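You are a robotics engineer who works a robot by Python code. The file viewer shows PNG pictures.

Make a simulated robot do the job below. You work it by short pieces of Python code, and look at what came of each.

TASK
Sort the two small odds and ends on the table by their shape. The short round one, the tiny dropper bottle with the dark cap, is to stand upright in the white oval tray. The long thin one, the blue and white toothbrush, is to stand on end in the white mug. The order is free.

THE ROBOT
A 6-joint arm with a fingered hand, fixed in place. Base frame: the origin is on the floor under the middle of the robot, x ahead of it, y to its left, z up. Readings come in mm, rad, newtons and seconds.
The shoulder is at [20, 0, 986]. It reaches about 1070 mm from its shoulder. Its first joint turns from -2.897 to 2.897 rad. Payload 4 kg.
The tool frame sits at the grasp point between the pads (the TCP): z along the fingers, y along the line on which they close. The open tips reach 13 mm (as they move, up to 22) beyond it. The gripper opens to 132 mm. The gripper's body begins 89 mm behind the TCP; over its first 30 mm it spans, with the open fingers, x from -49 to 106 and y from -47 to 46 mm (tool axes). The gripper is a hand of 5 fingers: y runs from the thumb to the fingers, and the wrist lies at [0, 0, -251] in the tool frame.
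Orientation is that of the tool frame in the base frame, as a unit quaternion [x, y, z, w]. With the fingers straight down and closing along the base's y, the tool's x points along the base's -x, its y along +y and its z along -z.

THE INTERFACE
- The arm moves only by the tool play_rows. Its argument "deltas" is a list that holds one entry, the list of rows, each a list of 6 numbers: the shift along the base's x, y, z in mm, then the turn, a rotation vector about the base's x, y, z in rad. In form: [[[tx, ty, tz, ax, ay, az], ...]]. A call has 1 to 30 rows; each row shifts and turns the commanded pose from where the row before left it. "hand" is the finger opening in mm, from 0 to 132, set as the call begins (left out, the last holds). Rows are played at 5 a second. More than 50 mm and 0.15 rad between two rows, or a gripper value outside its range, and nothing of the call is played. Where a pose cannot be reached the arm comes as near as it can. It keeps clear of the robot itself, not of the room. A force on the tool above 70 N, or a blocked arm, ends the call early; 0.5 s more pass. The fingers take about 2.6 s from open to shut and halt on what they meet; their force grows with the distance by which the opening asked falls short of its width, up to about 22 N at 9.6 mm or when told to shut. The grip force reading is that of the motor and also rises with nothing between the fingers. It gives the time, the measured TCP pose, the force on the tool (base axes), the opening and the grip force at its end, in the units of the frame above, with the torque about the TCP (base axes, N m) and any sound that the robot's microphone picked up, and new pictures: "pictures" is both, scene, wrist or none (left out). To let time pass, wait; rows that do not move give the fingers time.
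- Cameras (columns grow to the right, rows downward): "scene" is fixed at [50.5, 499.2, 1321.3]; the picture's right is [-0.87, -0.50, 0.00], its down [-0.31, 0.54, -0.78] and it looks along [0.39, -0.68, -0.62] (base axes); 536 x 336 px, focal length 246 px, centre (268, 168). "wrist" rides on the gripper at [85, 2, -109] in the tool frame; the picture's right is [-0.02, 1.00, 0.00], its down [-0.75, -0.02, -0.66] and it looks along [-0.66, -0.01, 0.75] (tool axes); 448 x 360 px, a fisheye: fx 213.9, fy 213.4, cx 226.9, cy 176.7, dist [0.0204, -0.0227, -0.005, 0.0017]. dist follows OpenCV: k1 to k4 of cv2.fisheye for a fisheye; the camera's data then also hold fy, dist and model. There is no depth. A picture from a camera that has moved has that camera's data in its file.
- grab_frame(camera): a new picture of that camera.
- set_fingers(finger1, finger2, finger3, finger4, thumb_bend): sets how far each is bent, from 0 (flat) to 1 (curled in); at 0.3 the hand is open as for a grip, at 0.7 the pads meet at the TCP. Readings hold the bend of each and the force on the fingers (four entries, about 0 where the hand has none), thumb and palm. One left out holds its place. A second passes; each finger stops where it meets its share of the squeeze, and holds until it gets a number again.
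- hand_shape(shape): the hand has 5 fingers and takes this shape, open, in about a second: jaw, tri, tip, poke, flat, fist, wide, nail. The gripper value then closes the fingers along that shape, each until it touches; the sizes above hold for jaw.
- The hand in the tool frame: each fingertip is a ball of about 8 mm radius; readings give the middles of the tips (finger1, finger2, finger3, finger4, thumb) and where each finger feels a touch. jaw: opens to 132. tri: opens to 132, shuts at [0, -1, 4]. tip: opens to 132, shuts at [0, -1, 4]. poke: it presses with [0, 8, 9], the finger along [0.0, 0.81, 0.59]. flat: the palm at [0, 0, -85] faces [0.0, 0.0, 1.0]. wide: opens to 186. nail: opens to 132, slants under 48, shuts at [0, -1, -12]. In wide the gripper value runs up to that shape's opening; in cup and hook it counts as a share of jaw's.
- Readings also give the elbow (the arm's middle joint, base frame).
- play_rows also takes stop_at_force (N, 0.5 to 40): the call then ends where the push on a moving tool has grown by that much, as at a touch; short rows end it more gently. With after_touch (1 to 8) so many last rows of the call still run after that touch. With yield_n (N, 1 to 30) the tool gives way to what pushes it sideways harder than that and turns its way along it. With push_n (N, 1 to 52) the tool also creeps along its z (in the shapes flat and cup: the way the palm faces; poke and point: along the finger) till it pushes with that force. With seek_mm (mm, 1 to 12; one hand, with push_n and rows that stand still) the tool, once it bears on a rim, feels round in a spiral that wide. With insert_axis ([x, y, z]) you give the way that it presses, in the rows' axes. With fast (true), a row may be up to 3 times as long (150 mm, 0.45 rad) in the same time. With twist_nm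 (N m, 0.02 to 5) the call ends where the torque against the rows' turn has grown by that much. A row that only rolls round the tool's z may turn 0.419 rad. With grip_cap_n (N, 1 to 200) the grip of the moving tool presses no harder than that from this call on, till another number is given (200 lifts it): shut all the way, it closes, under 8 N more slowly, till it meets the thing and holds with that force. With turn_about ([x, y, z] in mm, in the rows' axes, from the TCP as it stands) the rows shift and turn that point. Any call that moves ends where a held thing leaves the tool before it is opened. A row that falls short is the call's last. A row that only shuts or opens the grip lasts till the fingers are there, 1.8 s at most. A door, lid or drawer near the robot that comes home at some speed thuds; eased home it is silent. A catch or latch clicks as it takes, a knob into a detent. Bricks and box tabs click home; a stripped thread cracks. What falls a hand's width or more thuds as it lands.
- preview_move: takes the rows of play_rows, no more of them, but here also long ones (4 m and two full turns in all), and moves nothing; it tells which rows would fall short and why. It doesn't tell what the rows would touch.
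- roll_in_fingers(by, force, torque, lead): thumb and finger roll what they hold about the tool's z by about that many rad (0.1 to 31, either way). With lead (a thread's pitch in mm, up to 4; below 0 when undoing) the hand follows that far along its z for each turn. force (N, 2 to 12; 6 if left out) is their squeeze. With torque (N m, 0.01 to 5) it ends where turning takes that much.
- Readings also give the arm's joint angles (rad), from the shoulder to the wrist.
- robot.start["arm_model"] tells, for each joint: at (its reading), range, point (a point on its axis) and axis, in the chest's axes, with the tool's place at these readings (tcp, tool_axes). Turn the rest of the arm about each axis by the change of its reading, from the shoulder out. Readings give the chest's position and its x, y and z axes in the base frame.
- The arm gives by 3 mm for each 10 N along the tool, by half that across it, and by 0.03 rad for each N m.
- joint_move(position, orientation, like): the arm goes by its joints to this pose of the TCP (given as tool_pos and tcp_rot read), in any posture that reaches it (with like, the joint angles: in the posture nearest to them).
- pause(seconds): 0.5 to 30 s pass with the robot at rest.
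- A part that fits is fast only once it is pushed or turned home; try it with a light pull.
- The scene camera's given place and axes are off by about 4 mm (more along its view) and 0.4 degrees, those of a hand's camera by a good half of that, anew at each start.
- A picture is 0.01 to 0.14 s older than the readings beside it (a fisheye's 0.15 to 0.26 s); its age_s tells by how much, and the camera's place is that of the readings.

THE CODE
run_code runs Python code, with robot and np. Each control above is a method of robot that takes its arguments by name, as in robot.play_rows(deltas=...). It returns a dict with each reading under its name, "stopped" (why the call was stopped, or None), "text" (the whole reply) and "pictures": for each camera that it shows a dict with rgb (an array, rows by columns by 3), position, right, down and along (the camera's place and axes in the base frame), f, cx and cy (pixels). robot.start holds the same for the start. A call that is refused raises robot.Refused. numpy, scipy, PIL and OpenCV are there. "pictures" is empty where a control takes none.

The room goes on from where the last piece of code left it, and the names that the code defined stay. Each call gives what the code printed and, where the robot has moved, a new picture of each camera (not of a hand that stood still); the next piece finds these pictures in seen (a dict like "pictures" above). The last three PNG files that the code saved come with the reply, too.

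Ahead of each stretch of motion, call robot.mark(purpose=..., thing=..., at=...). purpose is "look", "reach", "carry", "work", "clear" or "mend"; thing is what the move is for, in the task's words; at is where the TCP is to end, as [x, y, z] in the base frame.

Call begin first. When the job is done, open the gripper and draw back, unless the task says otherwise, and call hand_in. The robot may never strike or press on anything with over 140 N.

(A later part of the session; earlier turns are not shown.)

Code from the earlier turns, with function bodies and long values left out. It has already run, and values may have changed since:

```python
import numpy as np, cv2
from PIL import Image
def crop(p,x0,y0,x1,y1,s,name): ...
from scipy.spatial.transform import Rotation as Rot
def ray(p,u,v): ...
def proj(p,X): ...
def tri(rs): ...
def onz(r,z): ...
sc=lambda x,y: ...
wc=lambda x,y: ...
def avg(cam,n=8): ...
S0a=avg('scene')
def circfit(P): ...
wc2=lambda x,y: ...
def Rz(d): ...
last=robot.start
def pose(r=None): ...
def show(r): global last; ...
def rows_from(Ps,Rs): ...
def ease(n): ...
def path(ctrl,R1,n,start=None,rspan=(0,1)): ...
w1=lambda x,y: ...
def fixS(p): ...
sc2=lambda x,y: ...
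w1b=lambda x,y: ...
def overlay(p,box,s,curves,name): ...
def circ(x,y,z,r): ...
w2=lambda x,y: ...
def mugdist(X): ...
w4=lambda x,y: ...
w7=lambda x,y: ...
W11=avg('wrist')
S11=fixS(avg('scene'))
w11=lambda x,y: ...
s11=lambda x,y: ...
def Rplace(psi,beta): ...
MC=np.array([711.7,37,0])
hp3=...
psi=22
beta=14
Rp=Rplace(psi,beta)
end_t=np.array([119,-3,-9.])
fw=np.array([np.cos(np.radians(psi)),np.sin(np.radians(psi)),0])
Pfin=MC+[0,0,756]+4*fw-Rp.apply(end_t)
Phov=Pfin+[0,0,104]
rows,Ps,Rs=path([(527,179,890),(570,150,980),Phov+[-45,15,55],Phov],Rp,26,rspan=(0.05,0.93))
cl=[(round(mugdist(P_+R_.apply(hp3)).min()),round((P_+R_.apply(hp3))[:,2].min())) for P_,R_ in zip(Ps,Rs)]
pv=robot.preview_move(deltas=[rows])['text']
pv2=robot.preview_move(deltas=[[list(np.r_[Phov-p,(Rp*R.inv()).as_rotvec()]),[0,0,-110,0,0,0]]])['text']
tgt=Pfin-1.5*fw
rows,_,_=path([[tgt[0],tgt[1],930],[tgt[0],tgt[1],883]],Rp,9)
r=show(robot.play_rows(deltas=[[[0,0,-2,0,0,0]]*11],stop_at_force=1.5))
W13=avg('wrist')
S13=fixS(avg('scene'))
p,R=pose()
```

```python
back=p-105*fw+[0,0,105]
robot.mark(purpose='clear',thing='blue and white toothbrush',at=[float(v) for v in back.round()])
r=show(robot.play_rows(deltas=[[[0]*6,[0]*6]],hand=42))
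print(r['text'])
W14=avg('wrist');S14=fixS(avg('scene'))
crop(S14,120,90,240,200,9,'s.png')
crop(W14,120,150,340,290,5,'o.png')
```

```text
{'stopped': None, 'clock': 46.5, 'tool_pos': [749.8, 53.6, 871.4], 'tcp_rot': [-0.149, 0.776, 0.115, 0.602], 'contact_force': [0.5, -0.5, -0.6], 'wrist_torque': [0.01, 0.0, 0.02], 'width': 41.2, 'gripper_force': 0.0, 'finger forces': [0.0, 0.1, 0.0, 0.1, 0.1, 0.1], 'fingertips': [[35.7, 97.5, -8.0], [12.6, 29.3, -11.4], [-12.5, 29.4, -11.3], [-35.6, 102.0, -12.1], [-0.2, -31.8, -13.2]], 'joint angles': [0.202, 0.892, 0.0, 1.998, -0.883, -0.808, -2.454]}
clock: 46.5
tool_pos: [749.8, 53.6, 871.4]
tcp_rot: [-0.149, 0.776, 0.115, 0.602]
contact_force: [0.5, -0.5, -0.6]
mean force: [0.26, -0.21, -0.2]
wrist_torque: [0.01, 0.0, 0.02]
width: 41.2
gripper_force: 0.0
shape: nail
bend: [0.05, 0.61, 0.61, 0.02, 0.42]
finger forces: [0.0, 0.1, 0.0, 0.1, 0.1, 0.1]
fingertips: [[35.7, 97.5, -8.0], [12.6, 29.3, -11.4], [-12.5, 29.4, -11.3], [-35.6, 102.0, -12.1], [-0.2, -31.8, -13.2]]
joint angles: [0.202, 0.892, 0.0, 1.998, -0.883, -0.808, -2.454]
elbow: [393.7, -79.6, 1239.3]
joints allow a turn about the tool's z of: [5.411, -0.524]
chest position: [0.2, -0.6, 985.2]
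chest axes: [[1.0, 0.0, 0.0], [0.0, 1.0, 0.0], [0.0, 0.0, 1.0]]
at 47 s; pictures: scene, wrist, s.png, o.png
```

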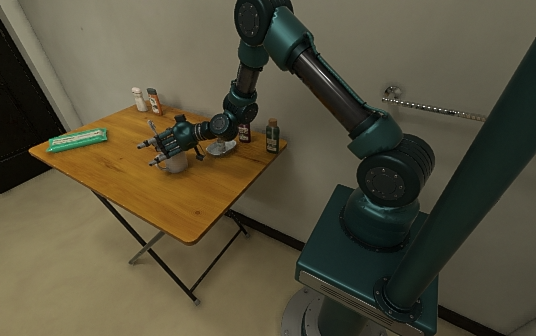

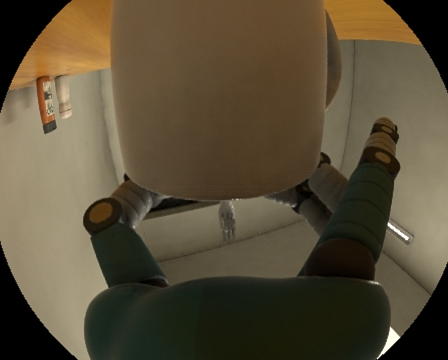

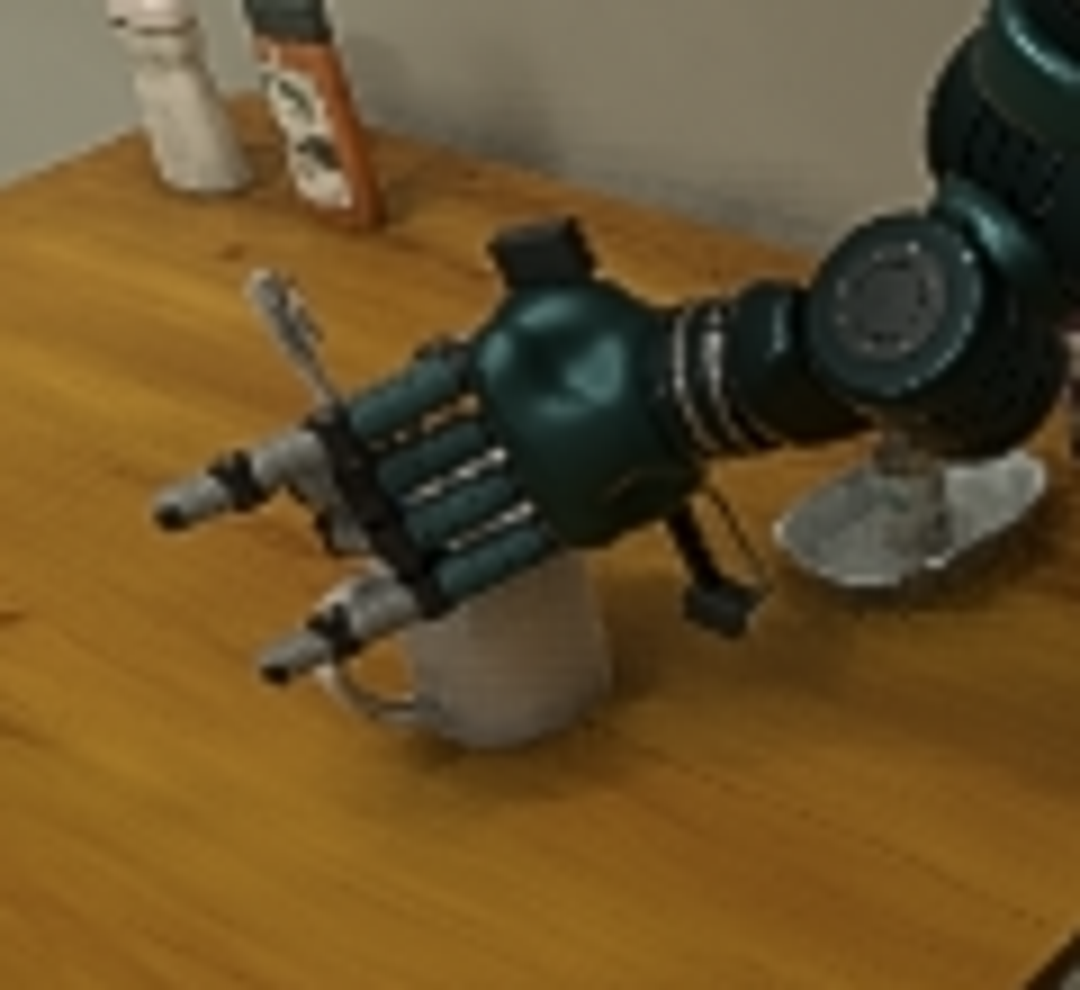

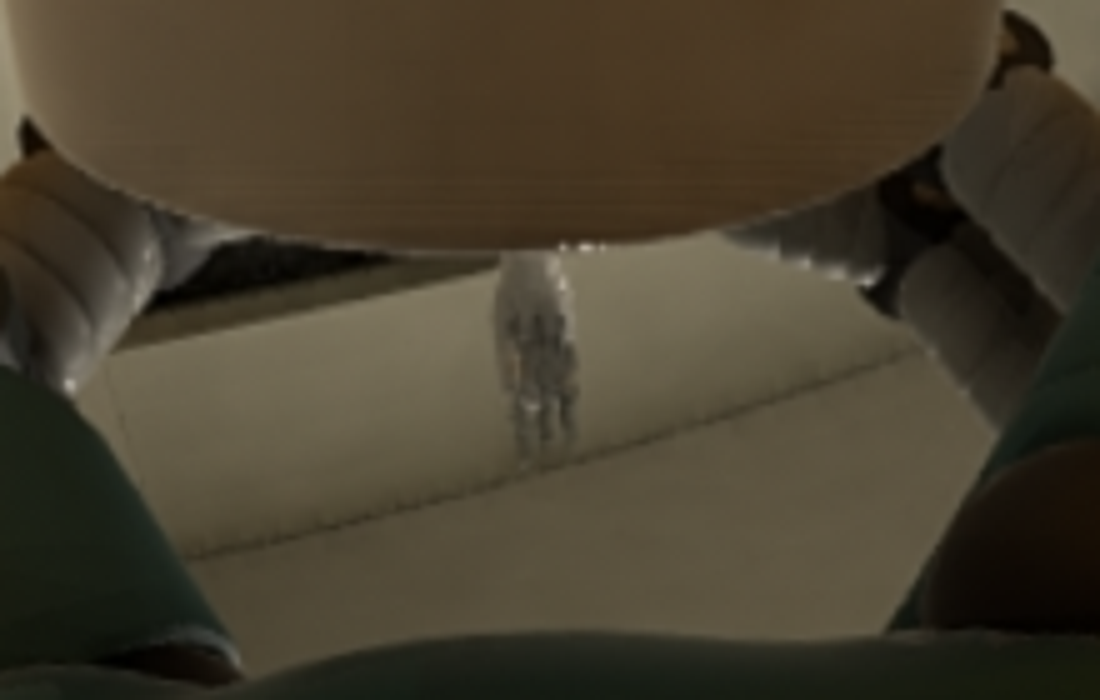

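```python
p,R=pose()
back=p-105*fw+[0,0,125]
rows,_,_=path([p-45*fw+[0,0,35],back],R,11)
pv=robot.preview_move(deltas=[rows])['text']; print(pv)
if pv.startswith('every row'):
    robot.mark(purpose='clear',thing='blue and white toothbrush',at=[float(v) for v in back.round()])
    r=show(robot.play_rows(deltas=[rows],hand=90))
    W15=avg('wrist');S15=fixS(avg('scene'))
    overlay(S15,(110,70,300,210),6,[circ(711.7,37,842,37.5)],'s.png')
    d=np.abs(S15['rgb']-S0a['rgb']).mean(2)
    Image.fromarray(np.clip(d*5,0,255).astype(np.uint8)).crop((20,70,300,260)).resize((1120,760)).save('d.png')
```

```text
every row is in reach
fingertips at the last pose, as now bent (base frame): [[599.0, 100.0, 964.0], [627.0, 37.0, 987.0], [633.0, 39.0, 1010.0], [610.0, 108.0, 1033.0], [651.0, -20.0, 999.0]]
{'stopped': None, 'clock': 49.1, 'tool_pos': [652.4, 15.2, 997.0], 'tcp_rot': [-0.149, 0.776, 0.115, 0.602], 'contact_force': [-0.6, 0.6, -0.4], 'wrist_torque': [0.03, 0.01, -0.03], 'width': 87.2, 'gripper_force': 0.1, 'finger forces': [0.1, 0.0, 0.0, 0.0, 0.0, 0.0], 'fingertips': [[35.7, 97.5, -8.0], [11.9, 52.0, 4.8], [-12.8, 53.0, 6.3], [-35.6, 102.0, -12.1], [0.7, -56.1, 3.1]], 'joint angles': [0.353, 0.546, 0.0, 2.292, -0.963, -0.661, -2.513]}
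at 49 s; pictures: scene, wrist, s.png, d.png
```

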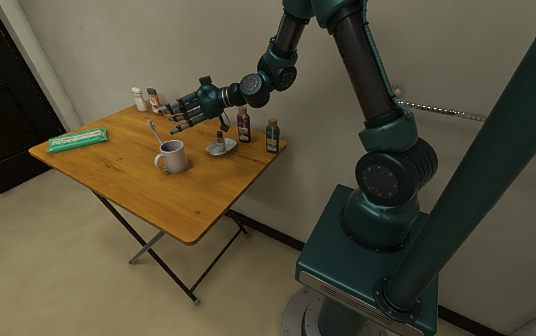

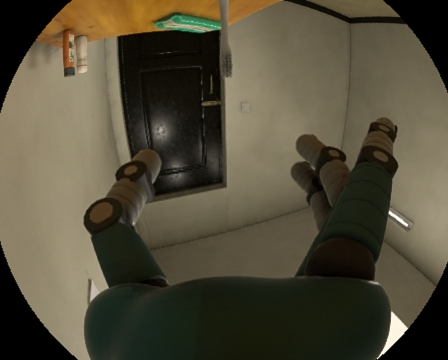

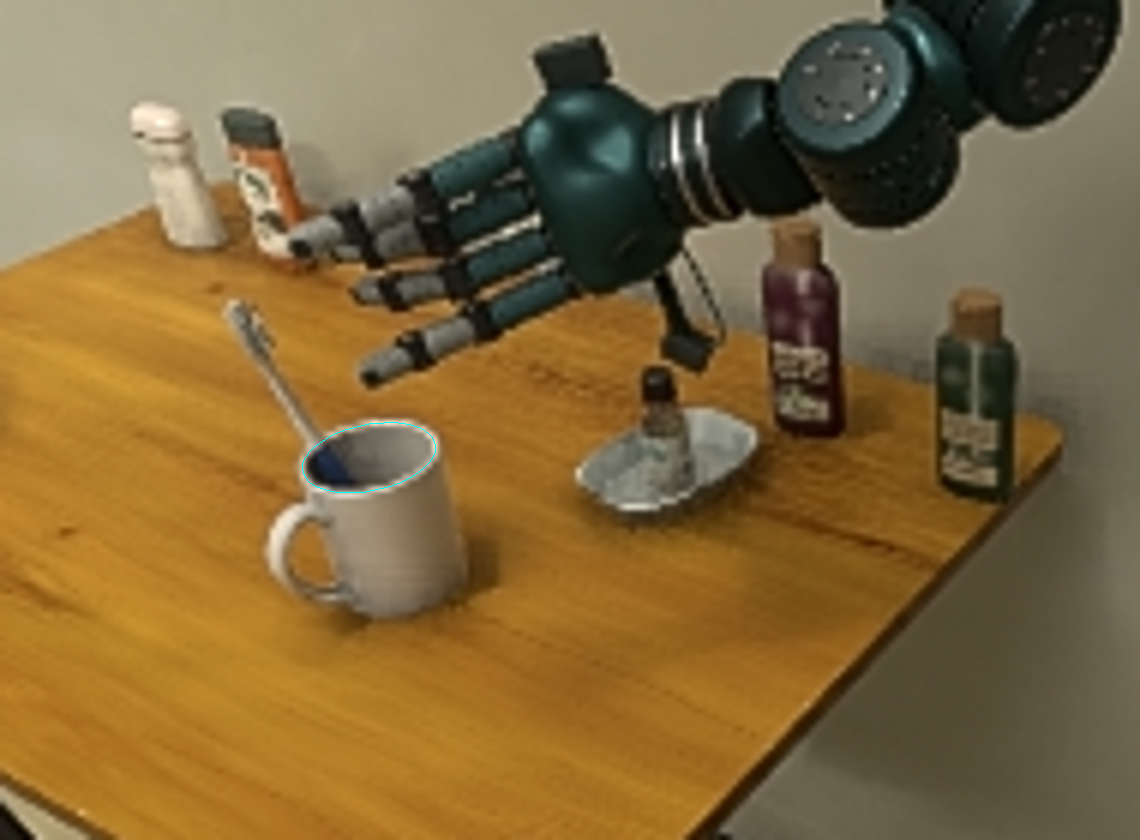

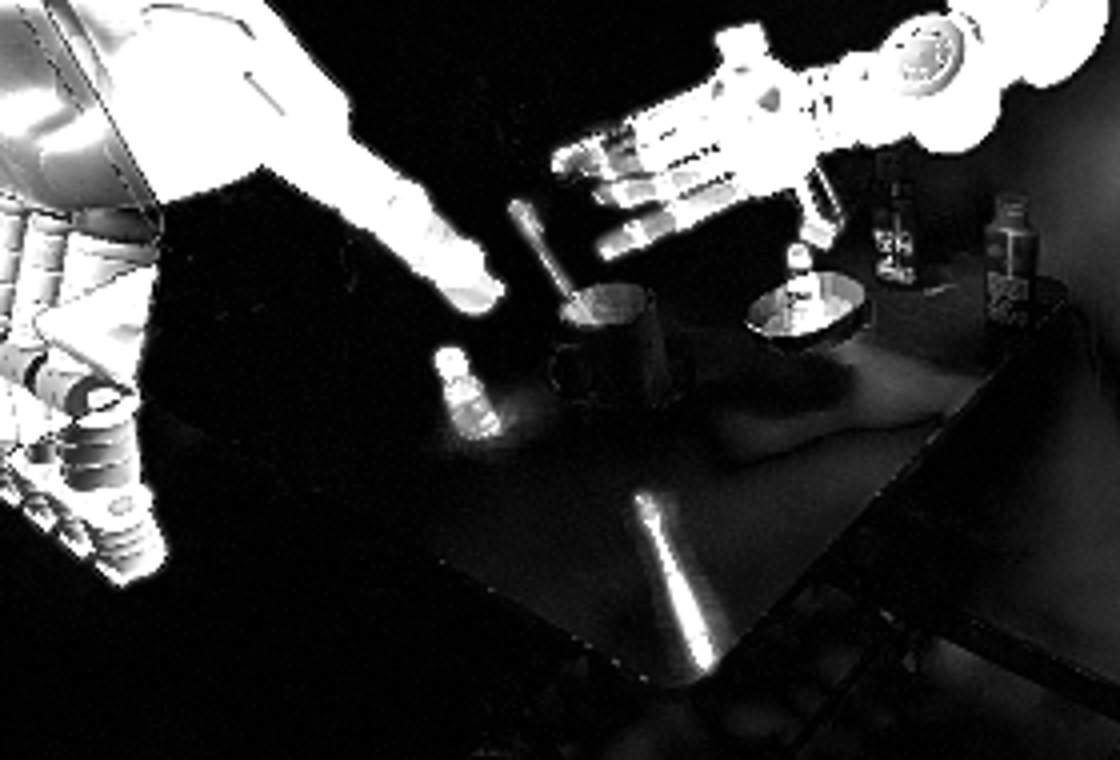

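Request:
hand_in()

```text
Handed in.
```

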